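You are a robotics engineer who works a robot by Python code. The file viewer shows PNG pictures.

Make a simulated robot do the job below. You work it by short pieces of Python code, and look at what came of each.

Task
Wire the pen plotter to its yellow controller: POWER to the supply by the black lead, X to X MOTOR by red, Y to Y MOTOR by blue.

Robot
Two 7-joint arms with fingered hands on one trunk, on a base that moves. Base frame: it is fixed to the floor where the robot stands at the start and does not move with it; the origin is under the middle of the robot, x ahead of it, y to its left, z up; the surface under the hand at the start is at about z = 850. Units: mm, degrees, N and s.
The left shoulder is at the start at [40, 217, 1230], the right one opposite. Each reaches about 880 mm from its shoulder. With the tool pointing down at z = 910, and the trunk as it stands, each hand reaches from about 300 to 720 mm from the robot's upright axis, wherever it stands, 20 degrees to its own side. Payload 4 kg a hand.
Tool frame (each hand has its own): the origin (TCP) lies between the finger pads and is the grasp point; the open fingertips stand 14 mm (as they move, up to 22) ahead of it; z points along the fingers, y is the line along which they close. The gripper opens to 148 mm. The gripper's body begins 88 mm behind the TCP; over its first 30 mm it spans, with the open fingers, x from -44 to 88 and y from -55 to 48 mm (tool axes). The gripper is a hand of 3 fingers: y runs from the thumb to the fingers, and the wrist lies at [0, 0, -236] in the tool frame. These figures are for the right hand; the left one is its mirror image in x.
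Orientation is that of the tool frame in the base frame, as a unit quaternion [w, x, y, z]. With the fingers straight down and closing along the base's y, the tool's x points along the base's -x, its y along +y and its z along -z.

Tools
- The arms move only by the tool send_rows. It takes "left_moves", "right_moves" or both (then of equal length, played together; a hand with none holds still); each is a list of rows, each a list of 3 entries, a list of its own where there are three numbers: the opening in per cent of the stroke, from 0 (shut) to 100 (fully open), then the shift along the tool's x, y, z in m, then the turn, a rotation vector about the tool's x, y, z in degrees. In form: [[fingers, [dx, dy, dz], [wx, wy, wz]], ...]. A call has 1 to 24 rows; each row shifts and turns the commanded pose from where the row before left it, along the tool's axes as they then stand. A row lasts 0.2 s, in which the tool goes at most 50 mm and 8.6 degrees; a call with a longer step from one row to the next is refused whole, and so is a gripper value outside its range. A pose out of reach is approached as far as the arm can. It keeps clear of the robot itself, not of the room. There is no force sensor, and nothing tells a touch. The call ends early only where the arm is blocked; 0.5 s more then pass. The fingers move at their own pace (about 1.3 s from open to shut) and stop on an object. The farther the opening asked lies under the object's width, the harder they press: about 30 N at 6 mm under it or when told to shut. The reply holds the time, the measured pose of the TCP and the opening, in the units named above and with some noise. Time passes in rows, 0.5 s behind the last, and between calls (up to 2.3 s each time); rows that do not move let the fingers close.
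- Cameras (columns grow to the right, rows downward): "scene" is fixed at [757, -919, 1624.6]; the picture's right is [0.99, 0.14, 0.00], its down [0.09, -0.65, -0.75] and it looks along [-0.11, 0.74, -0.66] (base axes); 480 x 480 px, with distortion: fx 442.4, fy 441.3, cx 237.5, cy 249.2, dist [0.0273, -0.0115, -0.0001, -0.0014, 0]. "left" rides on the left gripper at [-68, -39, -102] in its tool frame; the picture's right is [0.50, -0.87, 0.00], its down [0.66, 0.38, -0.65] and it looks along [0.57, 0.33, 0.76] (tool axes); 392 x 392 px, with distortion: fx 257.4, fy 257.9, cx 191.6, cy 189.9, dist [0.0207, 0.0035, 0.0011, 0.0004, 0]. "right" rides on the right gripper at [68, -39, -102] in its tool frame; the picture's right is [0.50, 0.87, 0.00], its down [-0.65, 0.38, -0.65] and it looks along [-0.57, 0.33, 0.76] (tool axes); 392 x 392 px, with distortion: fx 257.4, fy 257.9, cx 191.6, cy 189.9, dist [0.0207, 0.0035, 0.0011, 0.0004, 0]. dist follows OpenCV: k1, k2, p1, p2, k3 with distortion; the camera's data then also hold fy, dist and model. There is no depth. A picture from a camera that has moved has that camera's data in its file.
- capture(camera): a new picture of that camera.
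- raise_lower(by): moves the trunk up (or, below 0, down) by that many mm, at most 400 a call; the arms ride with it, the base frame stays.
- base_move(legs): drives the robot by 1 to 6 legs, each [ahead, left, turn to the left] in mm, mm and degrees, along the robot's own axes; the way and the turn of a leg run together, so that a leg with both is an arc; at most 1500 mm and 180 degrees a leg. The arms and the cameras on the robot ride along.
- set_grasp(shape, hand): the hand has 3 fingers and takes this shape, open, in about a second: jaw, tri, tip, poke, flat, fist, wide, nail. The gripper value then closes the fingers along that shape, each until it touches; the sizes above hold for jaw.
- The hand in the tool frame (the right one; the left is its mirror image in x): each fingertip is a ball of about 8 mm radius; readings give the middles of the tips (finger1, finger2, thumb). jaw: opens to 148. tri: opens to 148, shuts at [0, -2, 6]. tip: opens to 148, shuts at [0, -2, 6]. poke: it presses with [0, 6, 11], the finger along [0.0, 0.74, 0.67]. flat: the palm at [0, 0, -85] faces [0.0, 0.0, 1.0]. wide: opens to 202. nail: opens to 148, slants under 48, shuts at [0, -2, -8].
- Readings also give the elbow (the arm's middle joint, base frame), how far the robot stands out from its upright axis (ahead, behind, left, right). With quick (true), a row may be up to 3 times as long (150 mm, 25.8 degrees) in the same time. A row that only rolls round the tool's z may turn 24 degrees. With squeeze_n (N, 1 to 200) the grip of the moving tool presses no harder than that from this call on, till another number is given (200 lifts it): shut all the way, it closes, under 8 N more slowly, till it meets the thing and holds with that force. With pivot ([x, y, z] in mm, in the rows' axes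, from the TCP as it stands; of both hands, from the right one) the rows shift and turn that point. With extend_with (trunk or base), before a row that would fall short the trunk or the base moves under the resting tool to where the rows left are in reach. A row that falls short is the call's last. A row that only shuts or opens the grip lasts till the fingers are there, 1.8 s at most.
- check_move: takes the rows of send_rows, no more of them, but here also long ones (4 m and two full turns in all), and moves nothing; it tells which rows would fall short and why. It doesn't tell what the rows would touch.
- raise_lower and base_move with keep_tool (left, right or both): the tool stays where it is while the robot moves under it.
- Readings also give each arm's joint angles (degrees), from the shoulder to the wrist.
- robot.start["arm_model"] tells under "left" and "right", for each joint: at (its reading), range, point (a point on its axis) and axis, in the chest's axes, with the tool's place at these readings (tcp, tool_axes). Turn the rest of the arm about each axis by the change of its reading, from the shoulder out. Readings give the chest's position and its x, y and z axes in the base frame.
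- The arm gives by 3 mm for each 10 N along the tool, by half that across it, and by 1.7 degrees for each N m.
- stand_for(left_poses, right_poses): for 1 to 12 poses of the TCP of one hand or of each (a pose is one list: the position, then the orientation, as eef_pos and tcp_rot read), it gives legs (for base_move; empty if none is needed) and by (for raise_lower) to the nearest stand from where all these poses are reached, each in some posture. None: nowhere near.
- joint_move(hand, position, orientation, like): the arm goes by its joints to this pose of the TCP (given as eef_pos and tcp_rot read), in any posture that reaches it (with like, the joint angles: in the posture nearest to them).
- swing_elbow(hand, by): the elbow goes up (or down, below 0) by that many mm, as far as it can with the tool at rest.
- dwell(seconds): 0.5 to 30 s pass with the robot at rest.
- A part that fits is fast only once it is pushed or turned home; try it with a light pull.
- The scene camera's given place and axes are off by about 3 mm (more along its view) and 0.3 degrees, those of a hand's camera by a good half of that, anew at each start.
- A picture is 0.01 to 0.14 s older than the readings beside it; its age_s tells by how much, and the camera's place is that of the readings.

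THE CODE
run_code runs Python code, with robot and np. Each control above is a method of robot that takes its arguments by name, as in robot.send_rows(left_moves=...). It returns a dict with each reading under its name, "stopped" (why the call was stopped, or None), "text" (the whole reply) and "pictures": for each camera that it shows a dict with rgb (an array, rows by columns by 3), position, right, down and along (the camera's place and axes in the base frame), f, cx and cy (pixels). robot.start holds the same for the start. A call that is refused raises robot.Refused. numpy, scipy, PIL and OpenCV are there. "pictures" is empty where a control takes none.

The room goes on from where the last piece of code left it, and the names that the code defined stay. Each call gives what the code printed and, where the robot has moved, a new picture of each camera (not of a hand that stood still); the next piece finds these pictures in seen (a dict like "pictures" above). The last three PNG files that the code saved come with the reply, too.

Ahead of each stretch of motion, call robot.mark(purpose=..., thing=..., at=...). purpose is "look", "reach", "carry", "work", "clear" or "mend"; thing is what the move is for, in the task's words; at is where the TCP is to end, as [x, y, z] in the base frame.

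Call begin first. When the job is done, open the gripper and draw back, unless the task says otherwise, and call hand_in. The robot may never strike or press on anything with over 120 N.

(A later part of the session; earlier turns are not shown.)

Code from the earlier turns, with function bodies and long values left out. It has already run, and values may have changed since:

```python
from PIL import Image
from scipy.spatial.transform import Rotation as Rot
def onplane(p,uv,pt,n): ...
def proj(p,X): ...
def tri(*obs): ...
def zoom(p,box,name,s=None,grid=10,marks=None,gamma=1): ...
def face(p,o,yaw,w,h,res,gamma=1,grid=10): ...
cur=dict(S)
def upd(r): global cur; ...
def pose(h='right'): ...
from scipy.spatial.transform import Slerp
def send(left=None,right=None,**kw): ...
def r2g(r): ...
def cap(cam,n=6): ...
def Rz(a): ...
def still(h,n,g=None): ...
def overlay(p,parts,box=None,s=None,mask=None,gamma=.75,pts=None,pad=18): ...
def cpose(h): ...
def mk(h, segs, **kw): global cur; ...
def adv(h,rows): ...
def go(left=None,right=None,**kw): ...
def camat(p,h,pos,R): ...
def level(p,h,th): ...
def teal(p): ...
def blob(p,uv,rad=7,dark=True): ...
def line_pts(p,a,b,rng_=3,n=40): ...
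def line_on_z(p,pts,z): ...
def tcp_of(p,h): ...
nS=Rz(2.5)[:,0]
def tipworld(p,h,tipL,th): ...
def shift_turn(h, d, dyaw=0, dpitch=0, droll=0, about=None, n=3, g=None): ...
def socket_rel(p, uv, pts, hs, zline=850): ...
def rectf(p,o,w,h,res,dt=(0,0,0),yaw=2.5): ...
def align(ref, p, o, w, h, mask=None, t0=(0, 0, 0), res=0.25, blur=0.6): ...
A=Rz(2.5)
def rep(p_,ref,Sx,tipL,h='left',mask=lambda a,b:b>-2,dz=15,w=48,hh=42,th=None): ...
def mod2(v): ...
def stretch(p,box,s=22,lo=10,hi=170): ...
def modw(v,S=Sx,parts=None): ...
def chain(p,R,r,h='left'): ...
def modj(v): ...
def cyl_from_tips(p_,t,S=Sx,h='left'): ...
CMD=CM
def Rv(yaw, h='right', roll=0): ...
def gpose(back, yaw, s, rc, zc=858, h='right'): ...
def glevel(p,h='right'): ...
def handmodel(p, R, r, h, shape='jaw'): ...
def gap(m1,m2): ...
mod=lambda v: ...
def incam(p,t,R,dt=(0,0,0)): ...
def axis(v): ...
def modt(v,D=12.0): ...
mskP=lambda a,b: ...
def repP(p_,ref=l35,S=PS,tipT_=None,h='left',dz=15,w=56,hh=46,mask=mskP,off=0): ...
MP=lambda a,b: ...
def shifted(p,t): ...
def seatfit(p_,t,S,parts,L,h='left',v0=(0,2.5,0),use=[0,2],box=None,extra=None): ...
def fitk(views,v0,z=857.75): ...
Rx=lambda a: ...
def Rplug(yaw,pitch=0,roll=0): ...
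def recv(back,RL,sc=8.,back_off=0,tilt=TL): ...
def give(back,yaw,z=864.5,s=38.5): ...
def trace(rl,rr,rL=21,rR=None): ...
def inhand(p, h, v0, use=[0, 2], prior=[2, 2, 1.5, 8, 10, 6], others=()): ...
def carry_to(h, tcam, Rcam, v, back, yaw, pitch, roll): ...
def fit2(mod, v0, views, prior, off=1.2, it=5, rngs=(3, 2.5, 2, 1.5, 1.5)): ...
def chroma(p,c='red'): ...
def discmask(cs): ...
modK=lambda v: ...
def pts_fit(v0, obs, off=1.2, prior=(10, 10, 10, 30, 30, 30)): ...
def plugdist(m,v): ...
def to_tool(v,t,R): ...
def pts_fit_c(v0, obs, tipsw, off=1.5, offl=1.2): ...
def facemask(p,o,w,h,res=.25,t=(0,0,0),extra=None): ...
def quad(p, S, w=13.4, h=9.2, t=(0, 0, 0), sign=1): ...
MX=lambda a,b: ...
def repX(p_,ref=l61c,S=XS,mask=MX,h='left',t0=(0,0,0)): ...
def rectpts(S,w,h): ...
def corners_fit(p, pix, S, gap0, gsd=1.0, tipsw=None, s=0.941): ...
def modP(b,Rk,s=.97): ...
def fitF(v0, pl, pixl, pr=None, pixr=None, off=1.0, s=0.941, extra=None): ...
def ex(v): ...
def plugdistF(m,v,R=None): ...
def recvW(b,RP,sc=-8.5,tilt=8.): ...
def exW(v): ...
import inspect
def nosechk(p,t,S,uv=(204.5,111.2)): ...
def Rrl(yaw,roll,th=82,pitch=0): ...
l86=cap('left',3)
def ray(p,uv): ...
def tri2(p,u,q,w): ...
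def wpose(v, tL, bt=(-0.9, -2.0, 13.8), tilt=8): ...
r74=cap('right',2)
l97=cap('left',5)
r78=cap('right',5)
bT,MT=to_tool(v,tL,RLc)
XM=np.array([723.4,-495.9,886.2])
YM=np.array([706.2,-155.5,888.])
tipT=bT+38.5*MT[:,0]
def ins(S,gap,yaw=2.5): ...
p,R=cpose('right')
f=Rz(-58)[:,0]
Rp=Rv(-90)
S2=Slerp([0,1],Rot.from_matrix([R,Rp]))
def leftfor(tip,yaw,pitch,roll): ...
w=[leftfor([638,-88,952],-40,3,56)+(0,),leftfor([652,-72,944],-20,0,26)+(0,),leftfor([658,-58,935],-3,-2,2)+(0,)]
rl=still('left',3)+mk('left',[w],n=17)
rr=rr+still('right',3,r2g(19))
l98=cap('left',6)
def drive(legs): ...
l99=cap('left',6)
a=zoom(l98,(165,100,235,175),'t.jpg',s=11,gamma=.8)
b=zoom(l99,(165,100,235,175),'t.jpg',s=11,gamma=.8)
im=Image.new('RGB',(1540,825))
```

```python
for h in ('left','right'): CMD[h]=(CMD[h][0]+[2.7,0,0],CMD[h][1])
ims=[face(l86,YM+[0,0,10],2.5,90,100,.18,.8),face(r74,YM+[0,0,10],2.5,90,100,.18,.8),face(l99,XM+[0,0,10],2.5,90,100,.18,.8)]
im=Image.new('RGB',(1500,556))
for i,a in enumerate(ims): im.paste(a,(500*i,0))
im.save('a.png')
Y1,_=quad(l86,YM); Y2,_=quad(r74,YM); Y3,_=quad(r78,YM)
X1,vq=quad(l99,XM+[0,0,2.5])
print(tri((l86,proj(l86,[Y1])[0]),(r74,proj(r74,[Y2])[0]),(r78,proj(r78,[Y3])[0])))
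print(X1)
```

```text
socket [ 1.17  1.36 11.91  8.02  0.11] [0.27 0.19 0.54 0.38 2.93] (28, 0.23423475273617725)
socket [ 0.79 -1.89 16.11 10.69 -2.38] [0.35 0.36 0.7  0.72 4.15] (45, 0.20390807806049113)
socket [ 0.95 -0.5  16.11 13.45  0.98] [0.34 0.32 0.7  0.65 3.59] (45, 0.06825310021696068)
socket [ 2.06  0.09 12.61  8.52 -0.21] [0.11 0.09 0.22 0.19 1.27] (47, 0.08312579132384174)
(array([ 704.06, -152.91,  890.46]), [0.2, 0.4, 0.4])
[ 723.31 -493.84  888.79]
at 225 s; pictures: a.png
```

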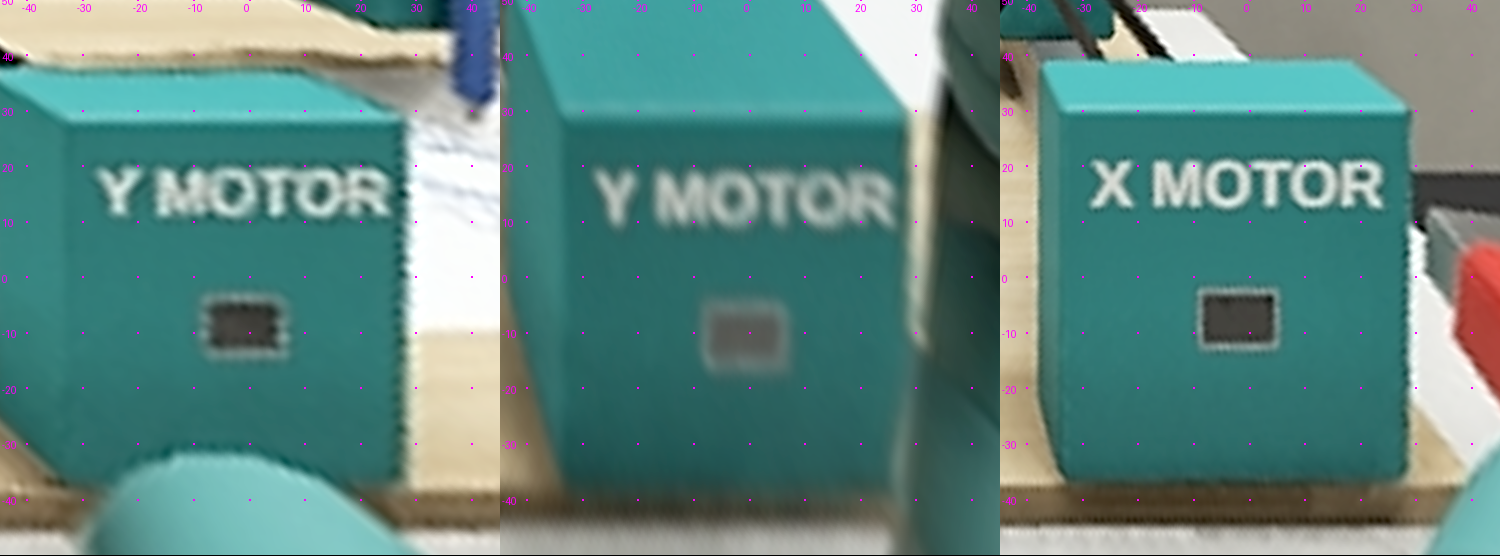

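```python
XM=X1.copy()
tL,RLc=tcp_of(l99,'left')
pixl={'fTL':(201.95,117.2),'fBL':(187.4,123),'fTR':(214,134.5),'nTL':(204.2,108.9),'nBL':(193.6,113.9),'nTR':(213.4,123.6),'bTL':(194.2,143.6)}
def refit(p,pixl,bT,MT,dz=.5,sd=(.4,.4,.6)):
    tL,RLc=tcp_of(p,'left'); Rf=RLc@MT@Rx(-90); e=Rot.from_matrix(Rf).as_euler('ZYX',degrees=True)*[1,-1,1]
    c0=bT-7*MT[:,0]+dz*MT[:,0]
    ex=lambda v:(RLc.T@(v[:3]-7*Rplug(*v[3:6])[:,0]-tL)-c0)/np.array(sd)
    v,_=fitF(np.r_[tL+RLc@bT,e],p,pixl,s=1.0,extra=ex); return to_tool(v,tL,RLc)
bT,MT=refit(l99,pixl,bT,MT); tipT=bT+38.5*MT[:,0]
pX,RX=ins(XM,14); off=CMD['left'][0]-tL; print(pX,off)
pl,Rl=cpose('left')
rl=mk('left',[[(pl+(pX-pl)*[.45,.6,.62],Slerp([0,1],Rot.from_matrix([Rl,RX]))(.7).as_matrix(),0),(pX+off,RX,0)]],n=7)
trace(rl,still('right',7)); print(robot.check_move(left_moves=rl)['text'])
for g in (14,-12):
    m=handmodel(*ins(XM,g),10,'left')
    for c in ([472,-470,864.5],[489,-470,864.5],[472,-495,863],[489,-495,863]): d=np.linalg.norm(m[0]-c,axis=1)-m[1]; print(g,c,m[2][d.argmin()],d.min().round(1))
```

```text
plug [ 618.31 -499.67  937.62   -3.29   -0.6     3.19    0.      0.      0.  ] sd [0.46 0.29 0.31 0.51 0.52 1.3 ] res [ 0.5 -1.4 -1.1  1.1  0.9  1.  -0.7 -0.3  0.6 -0.6 -0.2  0.3  0.2  0.3
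  0.   0.   0.  -0.3  0.1  0.6]
back [-0.27 -0.9  14.17] tip [-0.69 -9.1  50.96] yaw,pitch,roll with the hand at Rg(0,76) [ 0.64 -1.43 87.33]
[ 656.86 -496.95  890.99] [-1.03 -1.3  -1.23]
[ 607. -500.  933.] [ 500. -669.  965.] [(('pal', 'cam'), np.float64(80.2))] low 906.0 950.0
[ 614. -499.  924.] [ 500. -669.  965.] [(('pal', 'cam'), np.float64(87.9))] low 896.0 950.0
[ 622. -499.  915.] [ 500. -669.  965.] [(('wri', 'th2'), np.float64(91.5))] low 887.0 950.0
[ 630. -498.  906.] [ 500. -669.  965.] [(('wri', 'th2'), np.float64(87.0))] low 880.0 950.0
[ 640. -498.  899.] [ 500. -669.  965.] [(('wri', 'th2'), np.float64(84.2))] low 873.0 950.0
[ 650. -498.  893.] [ 500. -669.  965.] [(('wri', 'th2'), np.float64(81.7))] low 866.0 950.0
[ 656. -498.  890.] [ 500. -669.  965.] [(('wri', 'th2'), np.float64(80.6))] low 863.0 950.0
every row is in reach
left fingertips at the last pose, as now bent (base frame): [[663.0, -489.0, 884.0], [663.0, -507.0, 883.0], [665.0, -497.0, 896.0]]
14 [472, -470, 864.5] wrist 35.3
14 [489, -470, 864.5] wrist 38.0
14 [472, -495, 863] wrist 29.4
14 [489, -495, 863] wrist 31.5
-12 [472, -470, 864.5] wrist 25.8
-12 [489, -470, 864.5] wrist 31.1
-12 [472, -495, 863] wrist 20.4
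-12 [489, -495, 863] wrist 26.0
at 225 s; pictures: scene
```

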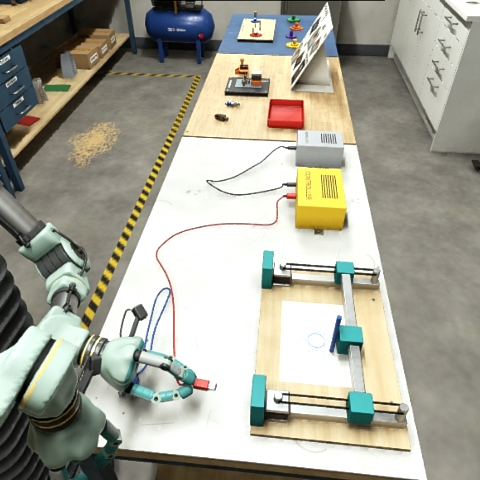

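```python
r=go(left=rl)
l100=cap('left',6)
X2,vq=quad(l100,XM)
Xt,e=tri((l99,proj(l99,[X1])[0]),(l100,proj(l100,[X2])[0])); print(Xt,e)
# depth from the block's size in the two views
def rectfit(p,S):
    return face(p,S+[0,0,10],2.5,90,100,.1,.8)
a=rectfit(l99,XM); b=rectfit(l100,XM)
im=Image.new('RGB',(1800,1000)); im.paste(a,(0,0)); im.paste(b,(900,0)); im.save('a.png')
a=zoom(l99,(165,90,235,165),'t.jpg',s=11,gamma=.8); b=zoom(l100,(165,90,235,165),'t.jpg',s=11,gamma=.8)
im=Image.new('RGB',(1540,825)); im.paste(a,(0,0)); im.paste(b,(770,0)); im.save('b.png')
```

```text
left meas [ 657.1 -499.6  891.3] -cmd [ 1.27 -1.34  1.53] rot [0.07 0.11 0.15] w 0.0 tips [[-7.8, 5.5, 7.5], [10.4, 5.9, 6.6], [0.3, -7.1, 5.8]] q [ 37.  -4. -62.  73. -22. -76. -82.] t 227.0
socket [-0.79 -0.53 12.73  9.12  1.98] [0.09 0.08 0.17 0.16 1.08] (60, 0.5241379497810962)
[ 723.71 -494.35  888.32] [0.4, 0.4]
at 227 s; pictures: scene, left, a.png, b.png
```

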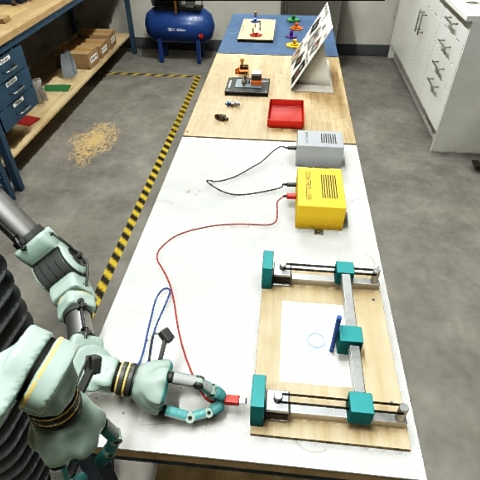

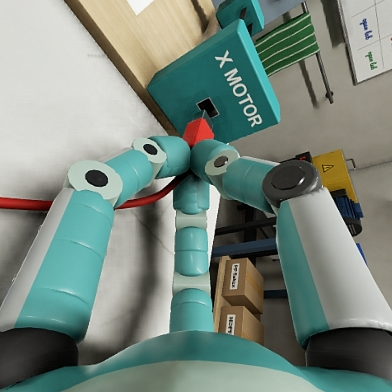

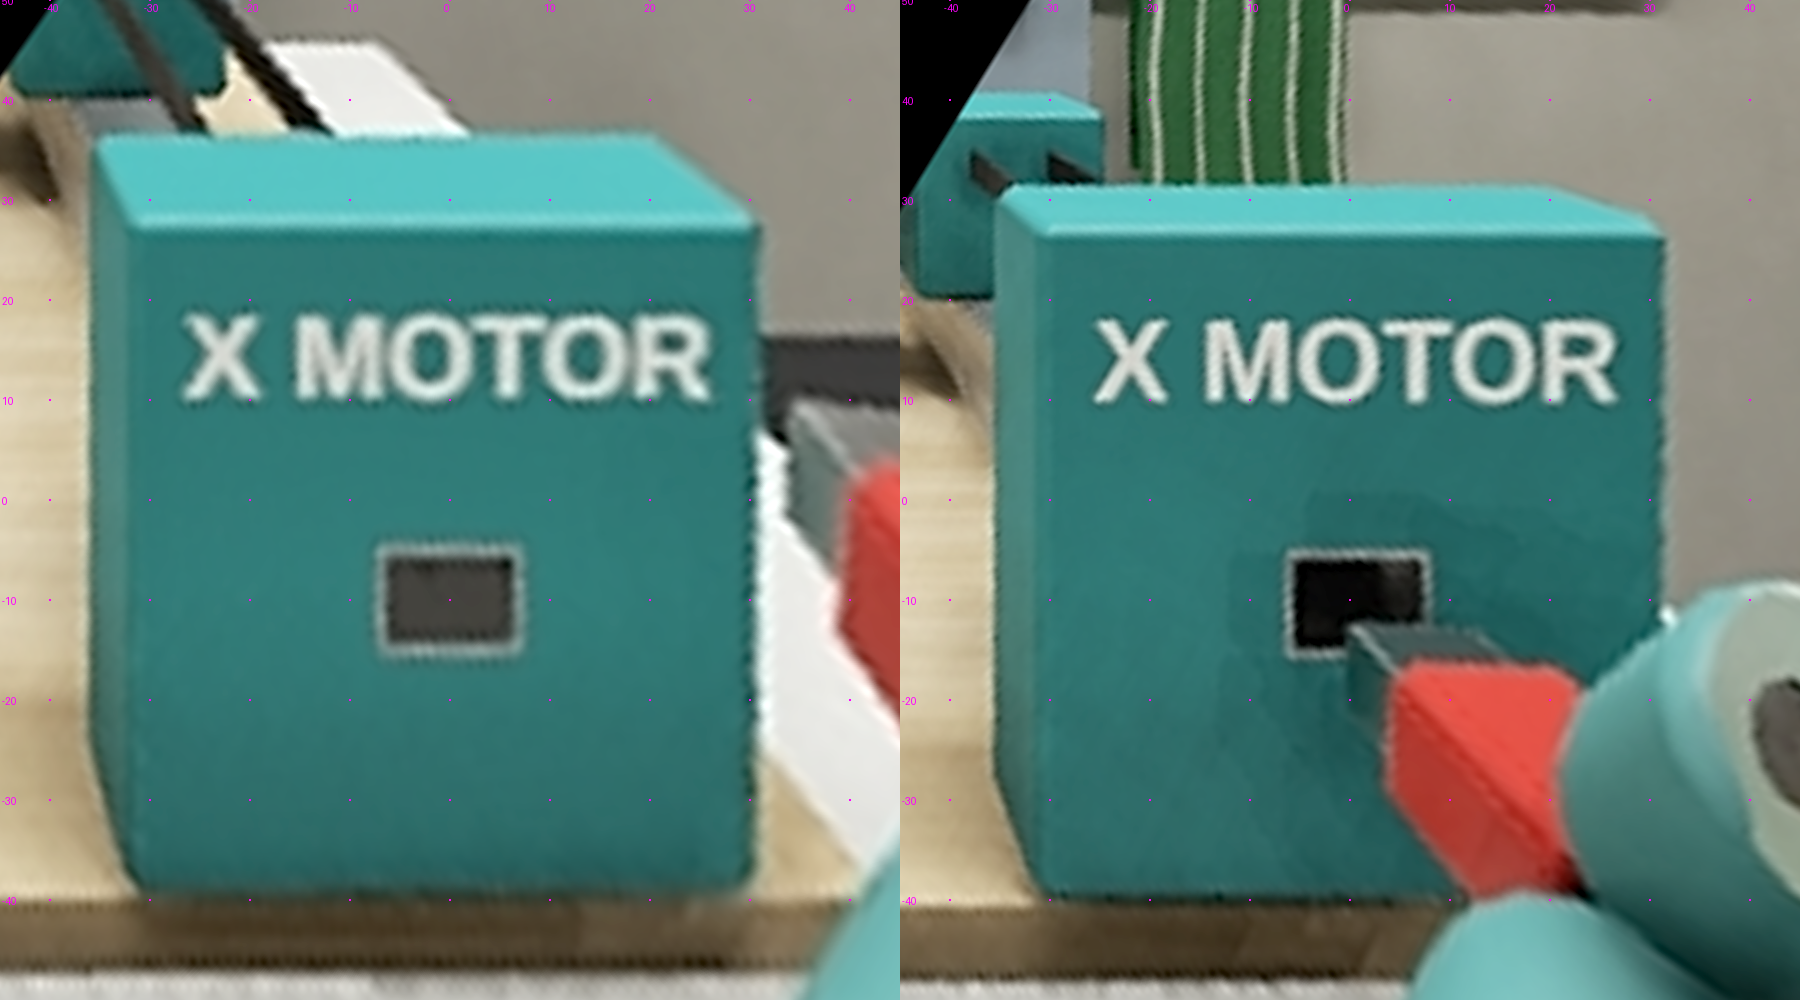

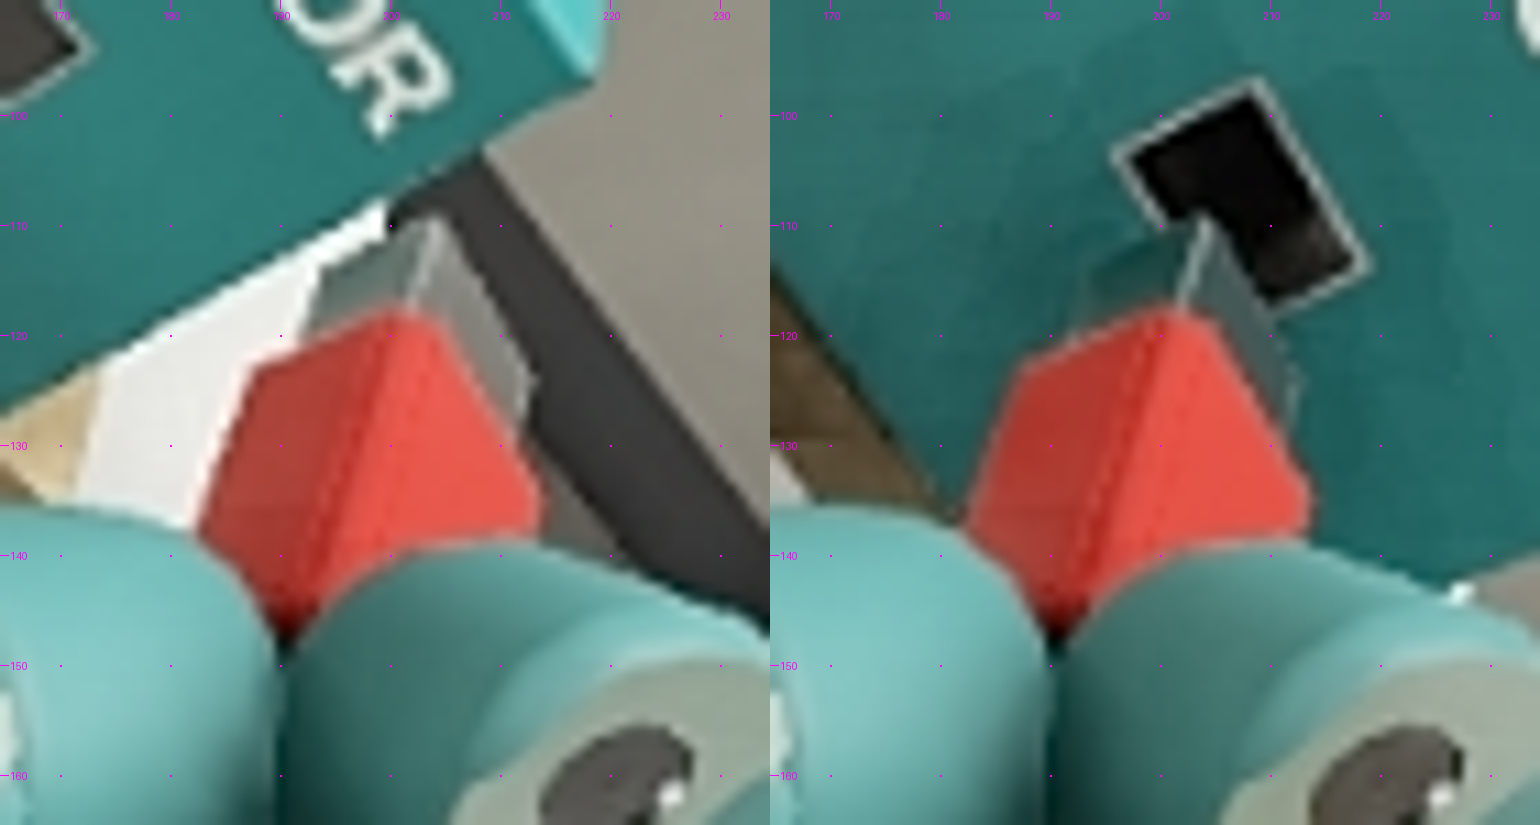

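```python
XM=onplane(l100,proj(l100,[X2])[0],Xt+.5*nS,nS); print(XM)
MM=lambda x,y:(abs(x)<29)&(y<25)&((y>2)|((x<-2)&(y>-25)))
def repM(p_,ref,S,t0=(0,0,0)):
    t,c=align(ref,p_,S+[0,0,10],66,60,MM,t0=t0); tp,R_=tcp_of(p_,'left'); o=A.T@(S-t-tp-R_@tipT)
    print('shift',t,round(c,3),'socket from the tip as held (in,left,up)',o); return t,o
t,o=repM(l100,l100,XM)
tp,R_=tcp_of(l100,'left'); print(Rot.from_matrix(A.T@R_@MT@Rx(-90)).as_euler('ZYX',degrees=True))
print(A.T@(onplane(l100,(204.2,108.9),XM,nS)-XM), A.T@(np.array(l100['position'])-XM))
```

```text
[ 724.24 -494.95  887.89]
shift [ 0. -0. -0.] 1.0 socket from the tip as held (in,left,up) [14.51 -1.19 -0.58]
[0.32 0.05 0.07]
[ 0.    0.88 -1.93] [-157.6    66.19   66.61]
at 227 s; pictures: none, as the robot has not moved
```

```python
robot.mark(purpose='work',thing='red lead plug into X MOTOR',at=[float(x) for x in cpose('left')[0]+26*nS])
r=go(left=shift_turn('left',[11.5,-1.1,-.6],droll=-1.2,about=R_@tipT,n=3))
l101=cap('left',6)
t,o=repM(l101,l100,XM)
face(shifted(l101,t),XM,2.5,36,30,.04,.8,grid=2).save('a.png')
zoom(l101,(175,100,225,150),'b.png',s=16,gamma=.8)
```

```text
left meas [ 665.1 -499.1  890.5] -cmd [-2.27 -0.29  1.32] rot [-0.16  0.08  0.25] w 0.0 tips [[-7.1, 4.1, 6.6], [9.5, 6.3, 6.6], [0.3, -7.1, 5.8]] q [ 38.  -4. -62.  70. -22. -74. -81.] t 228.3
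shift [1.48 1.26 1.43] 0.987 socket from the tip as held (in,left,up) [6.26 0.56 0.38]
at 228 s; pictures: scene, left, a.png, b.png
```

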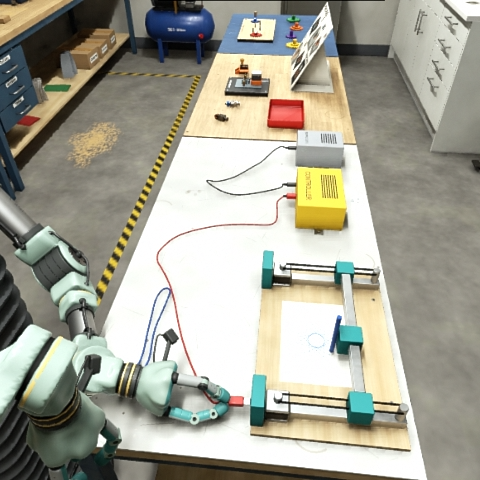

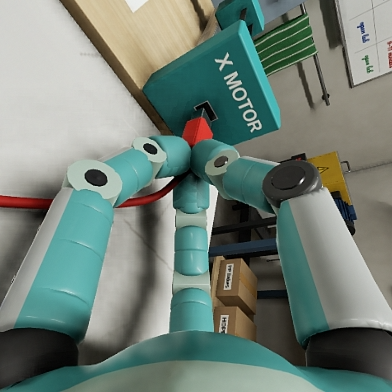

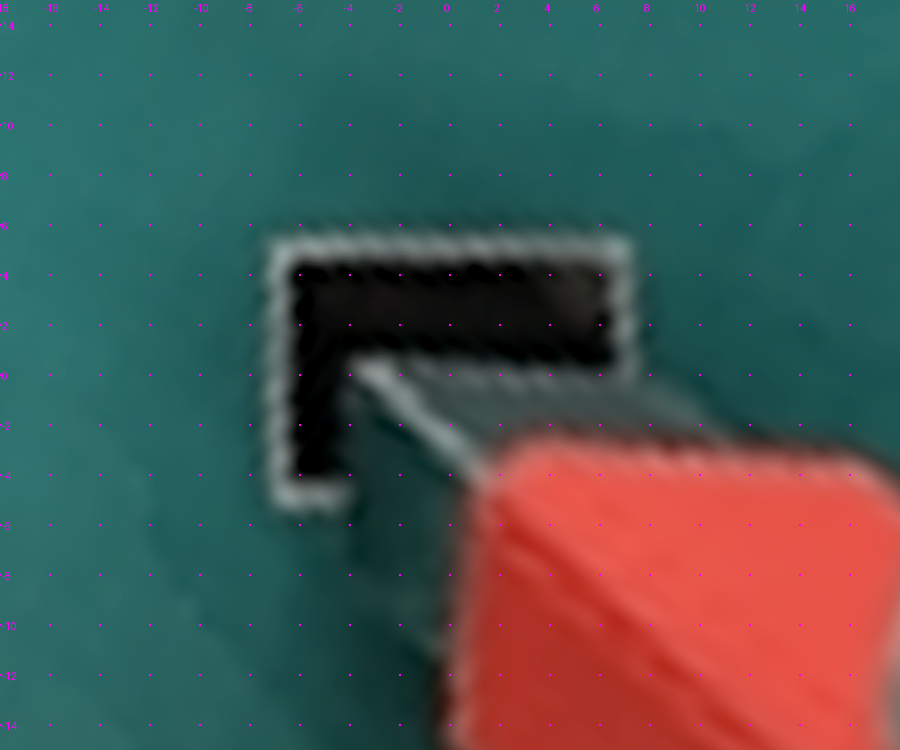

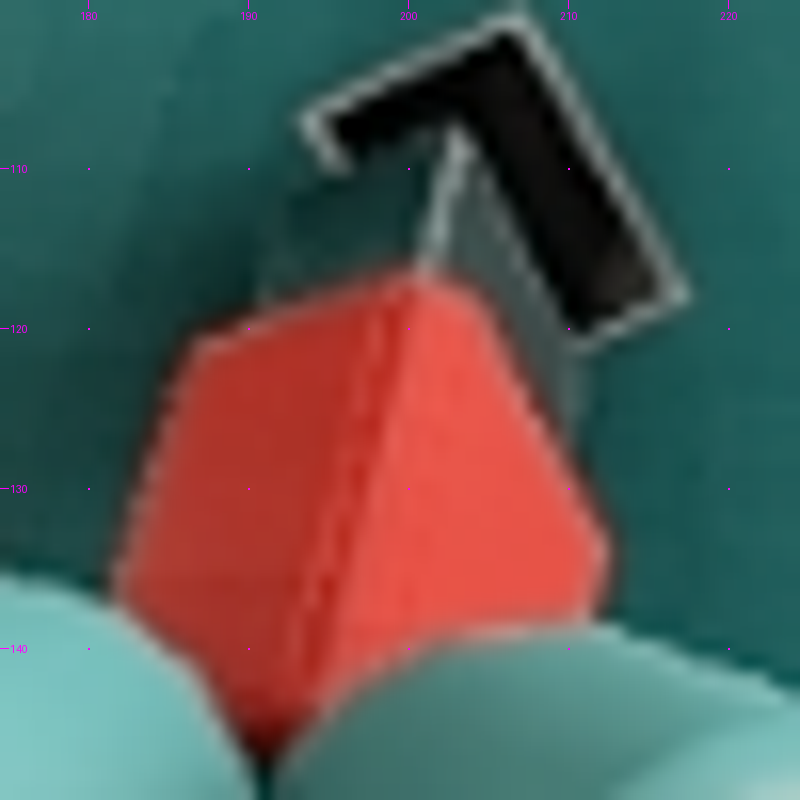

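```python
pixl={'fTL':(201.7,116.0),'fBL':(186.7,120.9),'fTR':(212.9,133.9),'nTL':(202.9,107.1),'nBL':(192.2,111.4),'nTR':(211.4,122.3),'bTL':(194.2,143.3)}
bT2,MT2=refit(l101,pixl,bT,MT,dz=.5,sd=(.7,.7,.6)); tipT=bT2+38.5*MT2[:,0]
t,o=repM(l101,l100,XM,t0=t)
tp,R_=tcp_of(l101,'left'); print('yaw,-pitch,roll',Rot.from_matrix(A.T@R_@MT2@Rx(-90)).as_euler('ZYX',degrees=True))
a=zoom(l100,(165,95,235,200),'t.jpg',s=9,gamma=.7); b=zoom(l101,(165,95,235,200),'t.jpg',s=9,gamma=.7)
im=Image.new('RGB',(1260,945)); im.paste(a,(0,0)); im.paste(b,(630,0)); im.save('b.png')
s2=cap('scene',8); zoom(s2,(190,365,280,440),'a.png',s=12,gamma=.9)
```

```text
plug [ 678.6  -498.52  885.78    4.13   -0.24    2.35    0.      0.      0.  ] sd [0.51 0.35 0.37 0.59 0.6  1.33] res [ 0.3 -1.4 -1.6  1.1  0.1  0.5 -0.1 -0.2  0.9 -0.2  0.1  0.2  0.6  0.1
  0.   0.   0.  -0.2  0.6  0.2]
back [-0.59 -0.6  14.78] tip [-1.95 -8.73 51.57] yaw,pitch,roll with the hand at Rg(0,76) [ 2.06 -1.53 91.1 ]
shift [1.49 1.26 1.43] 0.987 socket from the tip as held (in,left,up) [ 5.73 -0.72  0.84]
yaw,-pitch,roll [1.63 0.24 2.35]
at 228 s; pictures: b.png, a.png
```

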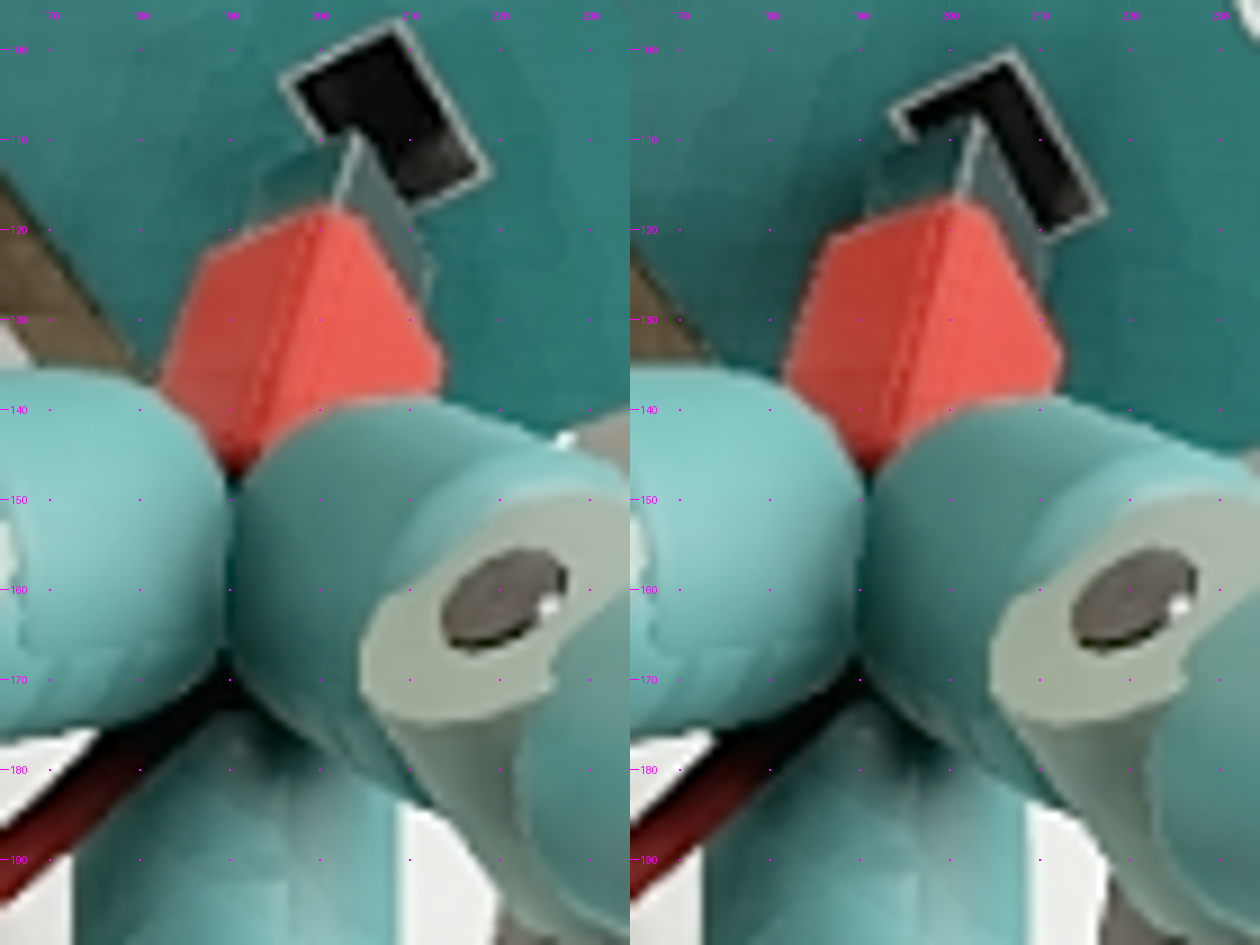

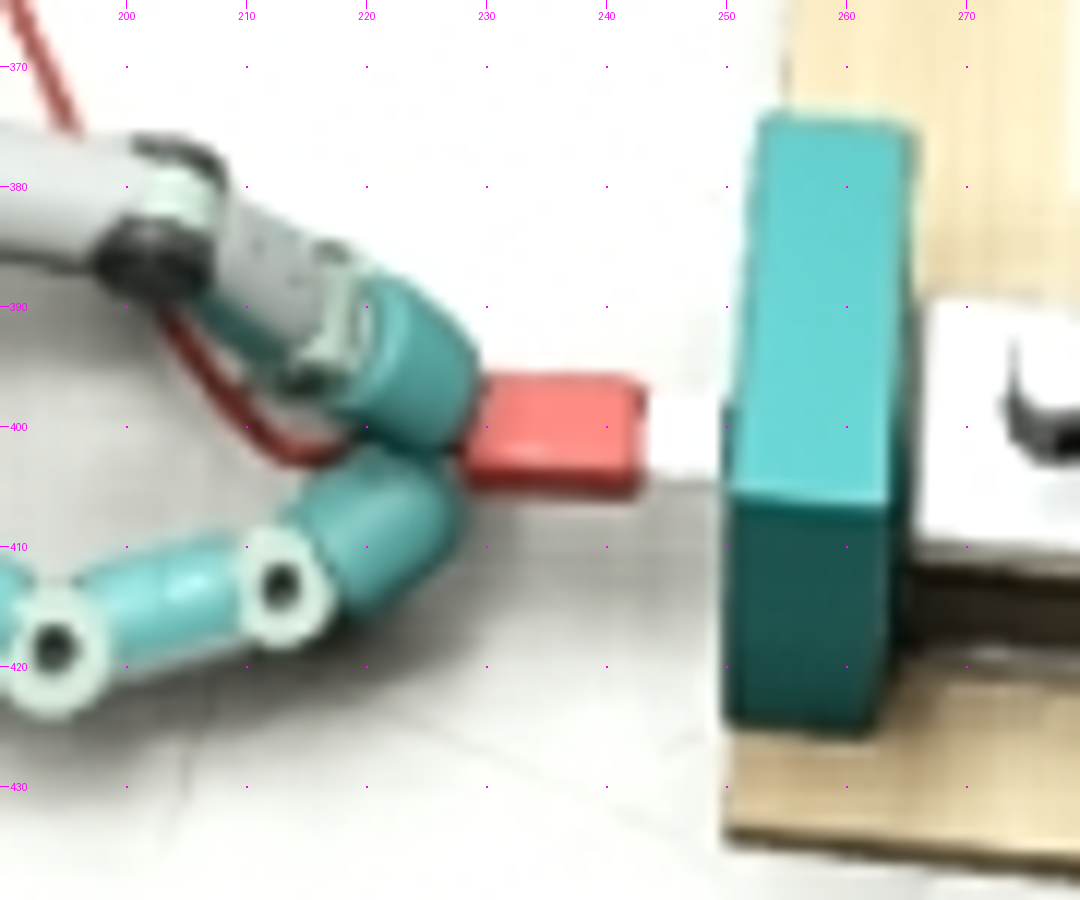

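```python
Rp_=R_@MT2@Rx(-90); bw=tp+t+R_@bT2
blk=np.array([XM+A@[a,b,c] for a in (0,22) for b in (-31.2,31.2) for c in (-29.3,37)])
overlay(s2,modP(bw,Rp_,.99)+[blk],box=(220,368,275,432),s=16,gamma=1).save('a.png')
```

```text
at 228 s; pictures: a.png
```

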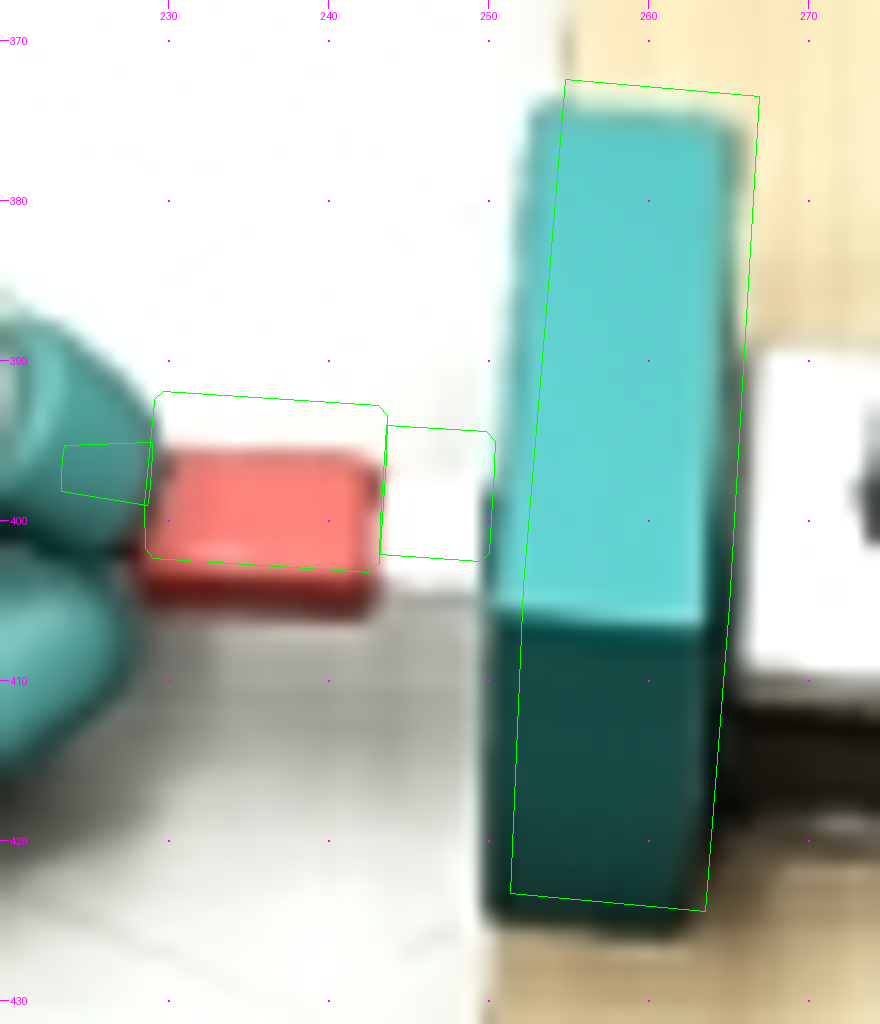

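```python
print(proj(s2,[XM]))
bT,MT=bT2,MT2
r=go(left=shift_turn('left',[.3,.3,1.6],dyaw=-1.2,droll=-3.3,about=R_@tipT,n=2))
l102=cap('left',6)
t,o=repM(l102,l100,XM,t0=t)
face(shifted(l102,t),XM,2.5,36,30,.04,.8,grid=2).save('a.png')
s3=cap('scene',8)
a=zoom(l102,(175,100,225,150),'t.jpg',s=16,gamma=.8); b=zoom(s3,(220,380,270,430),'t.jpg',s=16)
im=Image.new('RGB',(1600,800)); im.paste(a,(0,0)); im.paste(b,(800,0)); im.save('b.png')
```

```text
[[253.08 398.94]]
left meas [ 664.  -497.7  891.7] -cmd [-3.58 -0.48  0.83] rot [0.34 0.27 0.13] w 0.0 tips [[-8.0, 5.6, 5.7], [9.5, 6.3, 6.6], [0.3, -7.1, 5.8]] q [ 38.  -3. -61.  72. -22. -72. -80.] t 229.1
shift [ 0.75 -0.62 -1.02] 0.984 socket from the tip as held (in,left,up) [ 5.55 -1.26 -0.12]
at 229 s; pictures: scene, a.png, b.png
```

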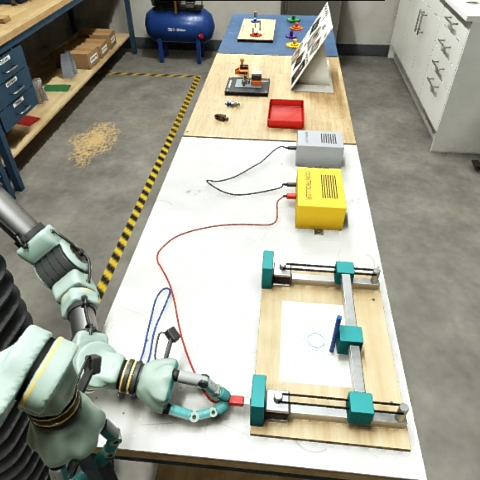

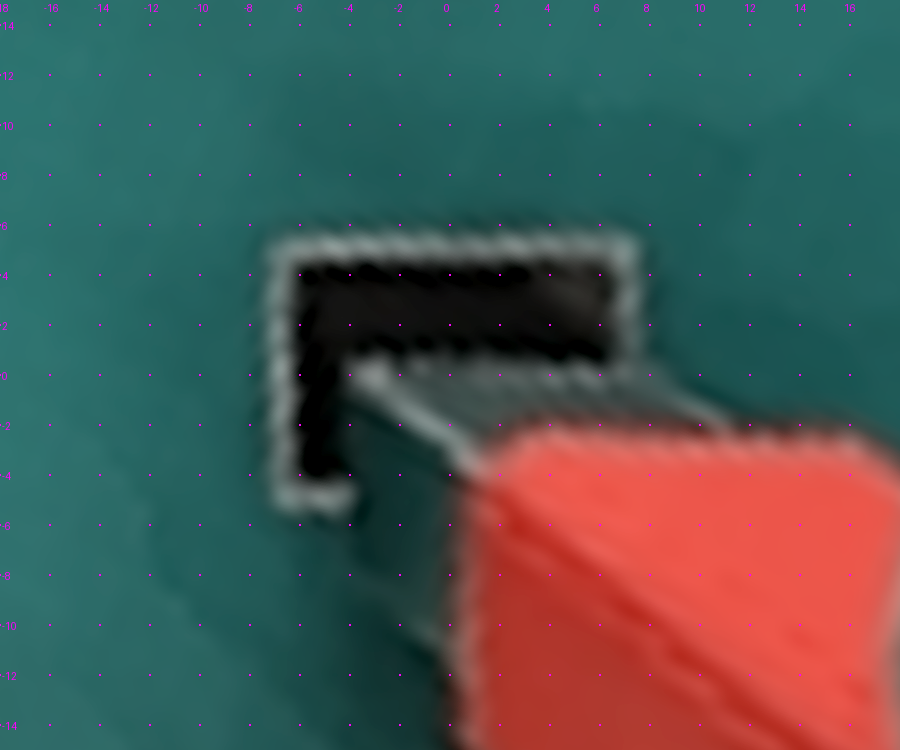

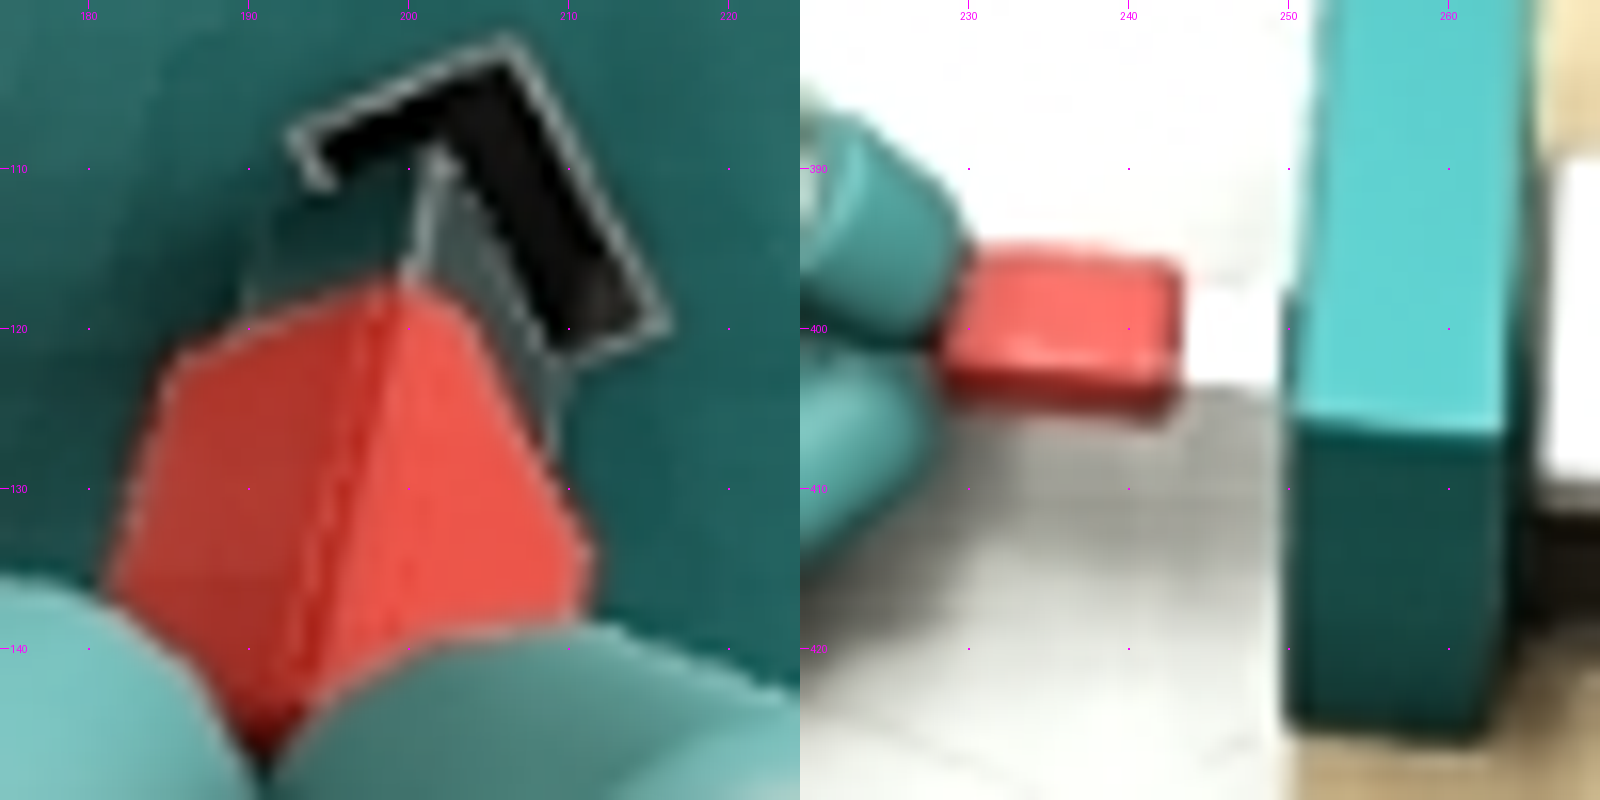

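```python
XM0=XM.copy(); XM=onplane(l100,proj(l100,[XM0])[0],XM0-5.55*nS,nS); print(XM)
t,o=repM(l102,l100,XM,t0=t)
pixl={'fTL':(200.5,116.7),'fBL':(185.2,121.7),'fTR':(211.7,134),'nTL':(201.7,108),'nBL':(190.6,112.4),'nTR':(210.2,123.3),'bTL':(193.8,143.3)}
bT,MT=refit(l102,pixl,bT,MT,dz=-.3,sd=(.7,.7,.6)); tipT=bT+38.5*MT[:,0]
t,o=repM(l102,l100,XM,t0=t)
tp,R_=tcp_of(l102,'left'); print('yaw,-pitch,roll',Rot.from_matrix(A.T@R_@MT@Rx(-90)).as_euler('ZYX',degrees=True))
print(A.T@(onplane(shifted(l102,t),(201.7,108),XM,nS)-XM))
```

```text
[ 718.59 -492.87  890.24]
shift [ 0.39 -0.87 -0.85] 0.985 socket from the tip as held (in,left,up) [0.37 1.31 2.05]
plug [ 679.29 -495.21  888.98    2.6    -1.51   -0.76    0.      0.      0.  ] sd [0.51 0.36 0.37 0.59 0.6  1.33] res [ 0.2 -1.6 -1.2  1.1  0.2  1.2 -0.5 -0.2  1.1 -0.3 -0.2 -0.1  0.3  0.2
  0.   0.   0.  -0.2  0.1  0.3]
back [-0.68 -0.3  14.7 ] tip [-1.84 -7.67 51.66] yaw,pitch,roll with the hand at Rg(0,76) [ 1.77 -2.72 90.93]
shift [ 0.4  -0.87 -0.85] 0.985 socket from the tip as held (in,left,up) [0.52 1.45 3.12]
yaw,-pitch,roll [ 0.1   1.51 -0.76]
[0.   4.22 0.36]
at 229 s; pictures: none, as the robot has not moved
```

```python
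robot.mark(purpose='mend',thing='red lead plug: re-centre on X MOTOR',at=[662,-496,894])
rows=shift_turn('left',[-5.3,0,0],n=2); keep=CMD['left']; CMD['left']=adv('left',rows)
rows+=shift_turn('left',[0,1.3,2.7],dpitch=1.2,droll=.3,about=R_@tipT,n=2); CMD['left']=keep
r=go(left=rows)
l103=cap('left',6)
t,o=repM(l103,l100,XM,t0=t)
face(shifted(l103,t),XM,2.5,36,30,.04,.8,grid=2).save('a.png')
s4=cap('scene',8)
a=zoom(l103,(175,100,225,150),'t.jpg',s=16,gamma=.8); b=zoom(s4,(220,380,270,430),'t.jpg',s=16)
im=Image.new('RGB',(1600,800)); im.paste(a,(0,0)); im.paste(b,(800,0)); im.save('b.png')
```

```text
left meas [ 664.7 -496.2  893.4] -cmd [ 2.54 -0.02  0.94] rot [0.11 0.18 0.14] w 0.0 tips [[-7.9, 4.9, 7.2], [9.4, 4.5, 6.5], [0.4, -8.0, 6.4]] q [ 38.  -2. -62.  73. -24. -72. -79.] t 230.1
shift [ 0.87 -0.11 -0.75] 0.981 socket from the tip as held (in,left,up) [1.25 0.11 0.5 ]
at 230 s; pictures: scene, a.png, b.png
```

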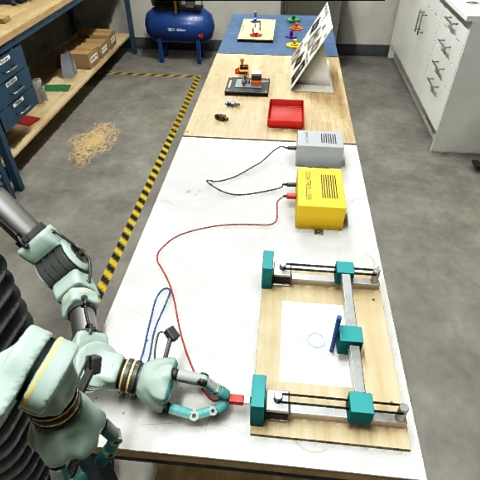

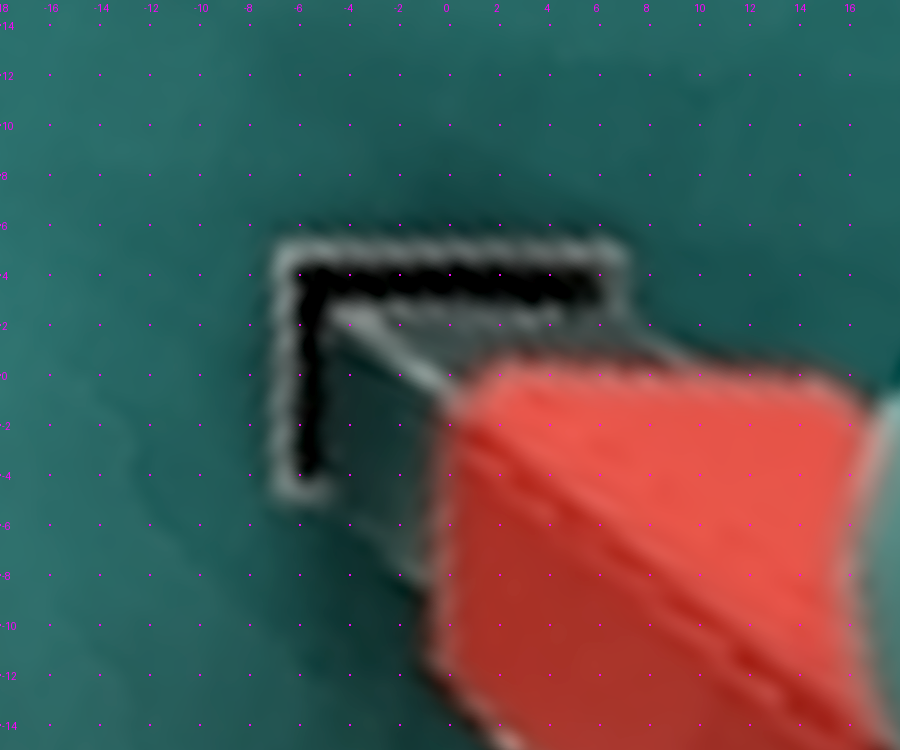

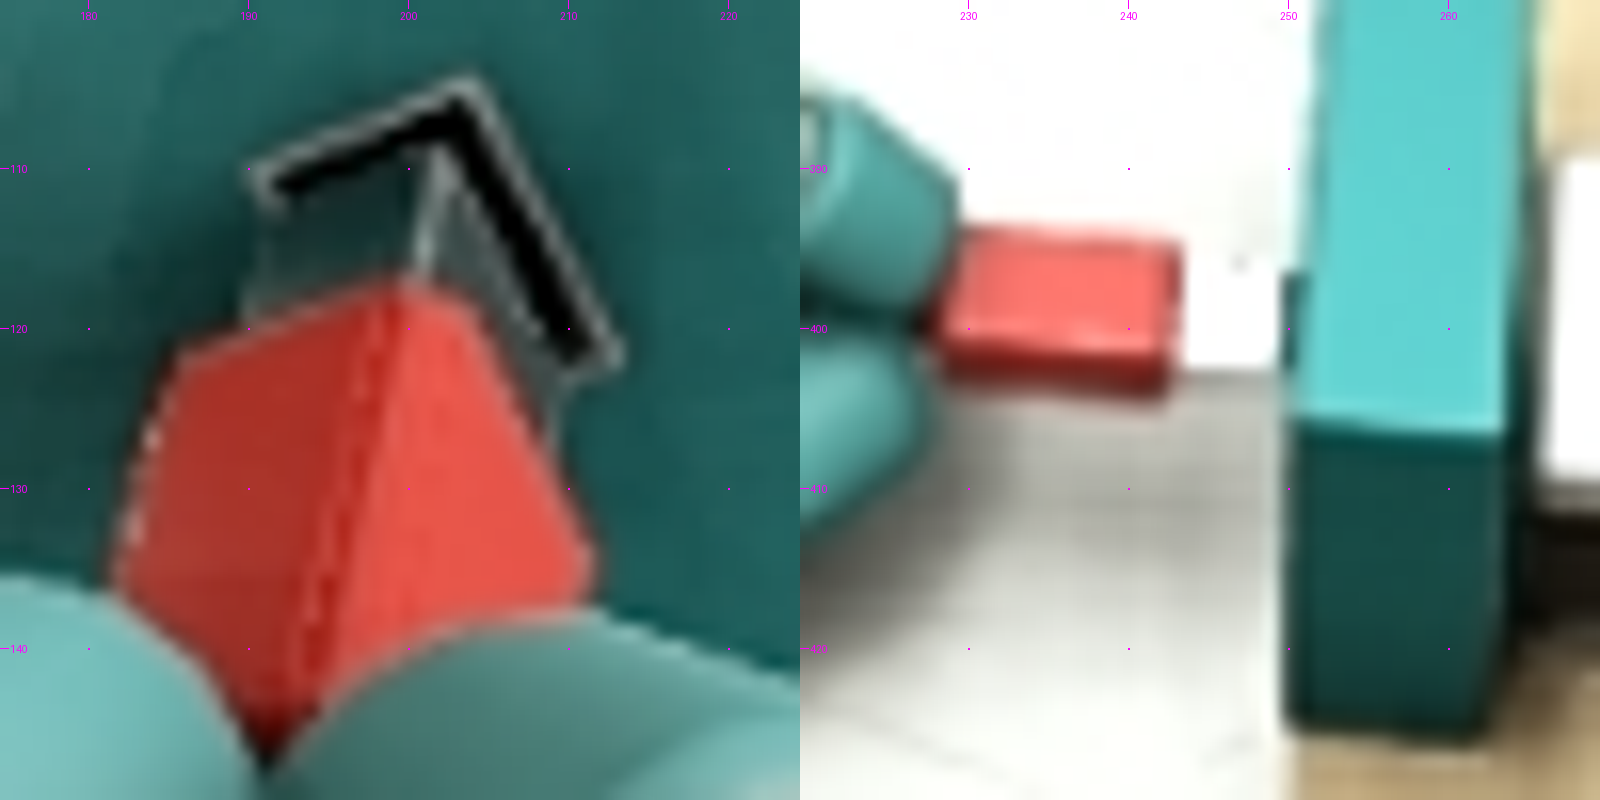

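```python
robot.mark(purpose='work',thing='red lead plug into X MOTOR',at=[677,-495.5,893.5])
r=go(left=shift_turn('left',[4.5,.25,.45],droll=-.8,about=R_@tipT,n=3))
l104=cap('left',5)
t,o=repM(l104,l100,XM,t0=t)
face(shifted(l104,t),XM,2.5,36,30,.04,.8,grid=2).save('a.png')
s5=cap('scene',6)
a=zoom(l104,(175,100,225,150),'t.jpg',s=16,gamma=.8); b=zoom(s5,(220,380,270,430),'t.jpg',s=16)
im=Image.new('RGB',(1600,800)); im.paste(a,(0,0)); im.paste(b,(800,0)); im.save('b.png')
```

```text
left meas [ 667.  -497.5  893.6] -cmd [ 0.36 -1.82  0.69] rot [0.1  0.11 0.11] w 0.0 tips [[-7.9, 4.9, 7.2], [9.4, 4.5, 6.5], [0.4, -8.0, 6.4]] q [ 38.  -2. -62.  72. -24. -71. -78.] t 230.9
shift [-0.52  0.1   0.48] 0.976 socket from the tip as held (in,left,up) [-1.55 -0.21 -0.63]
at 231 s; pictures: scene, left, a.png, b.png
```

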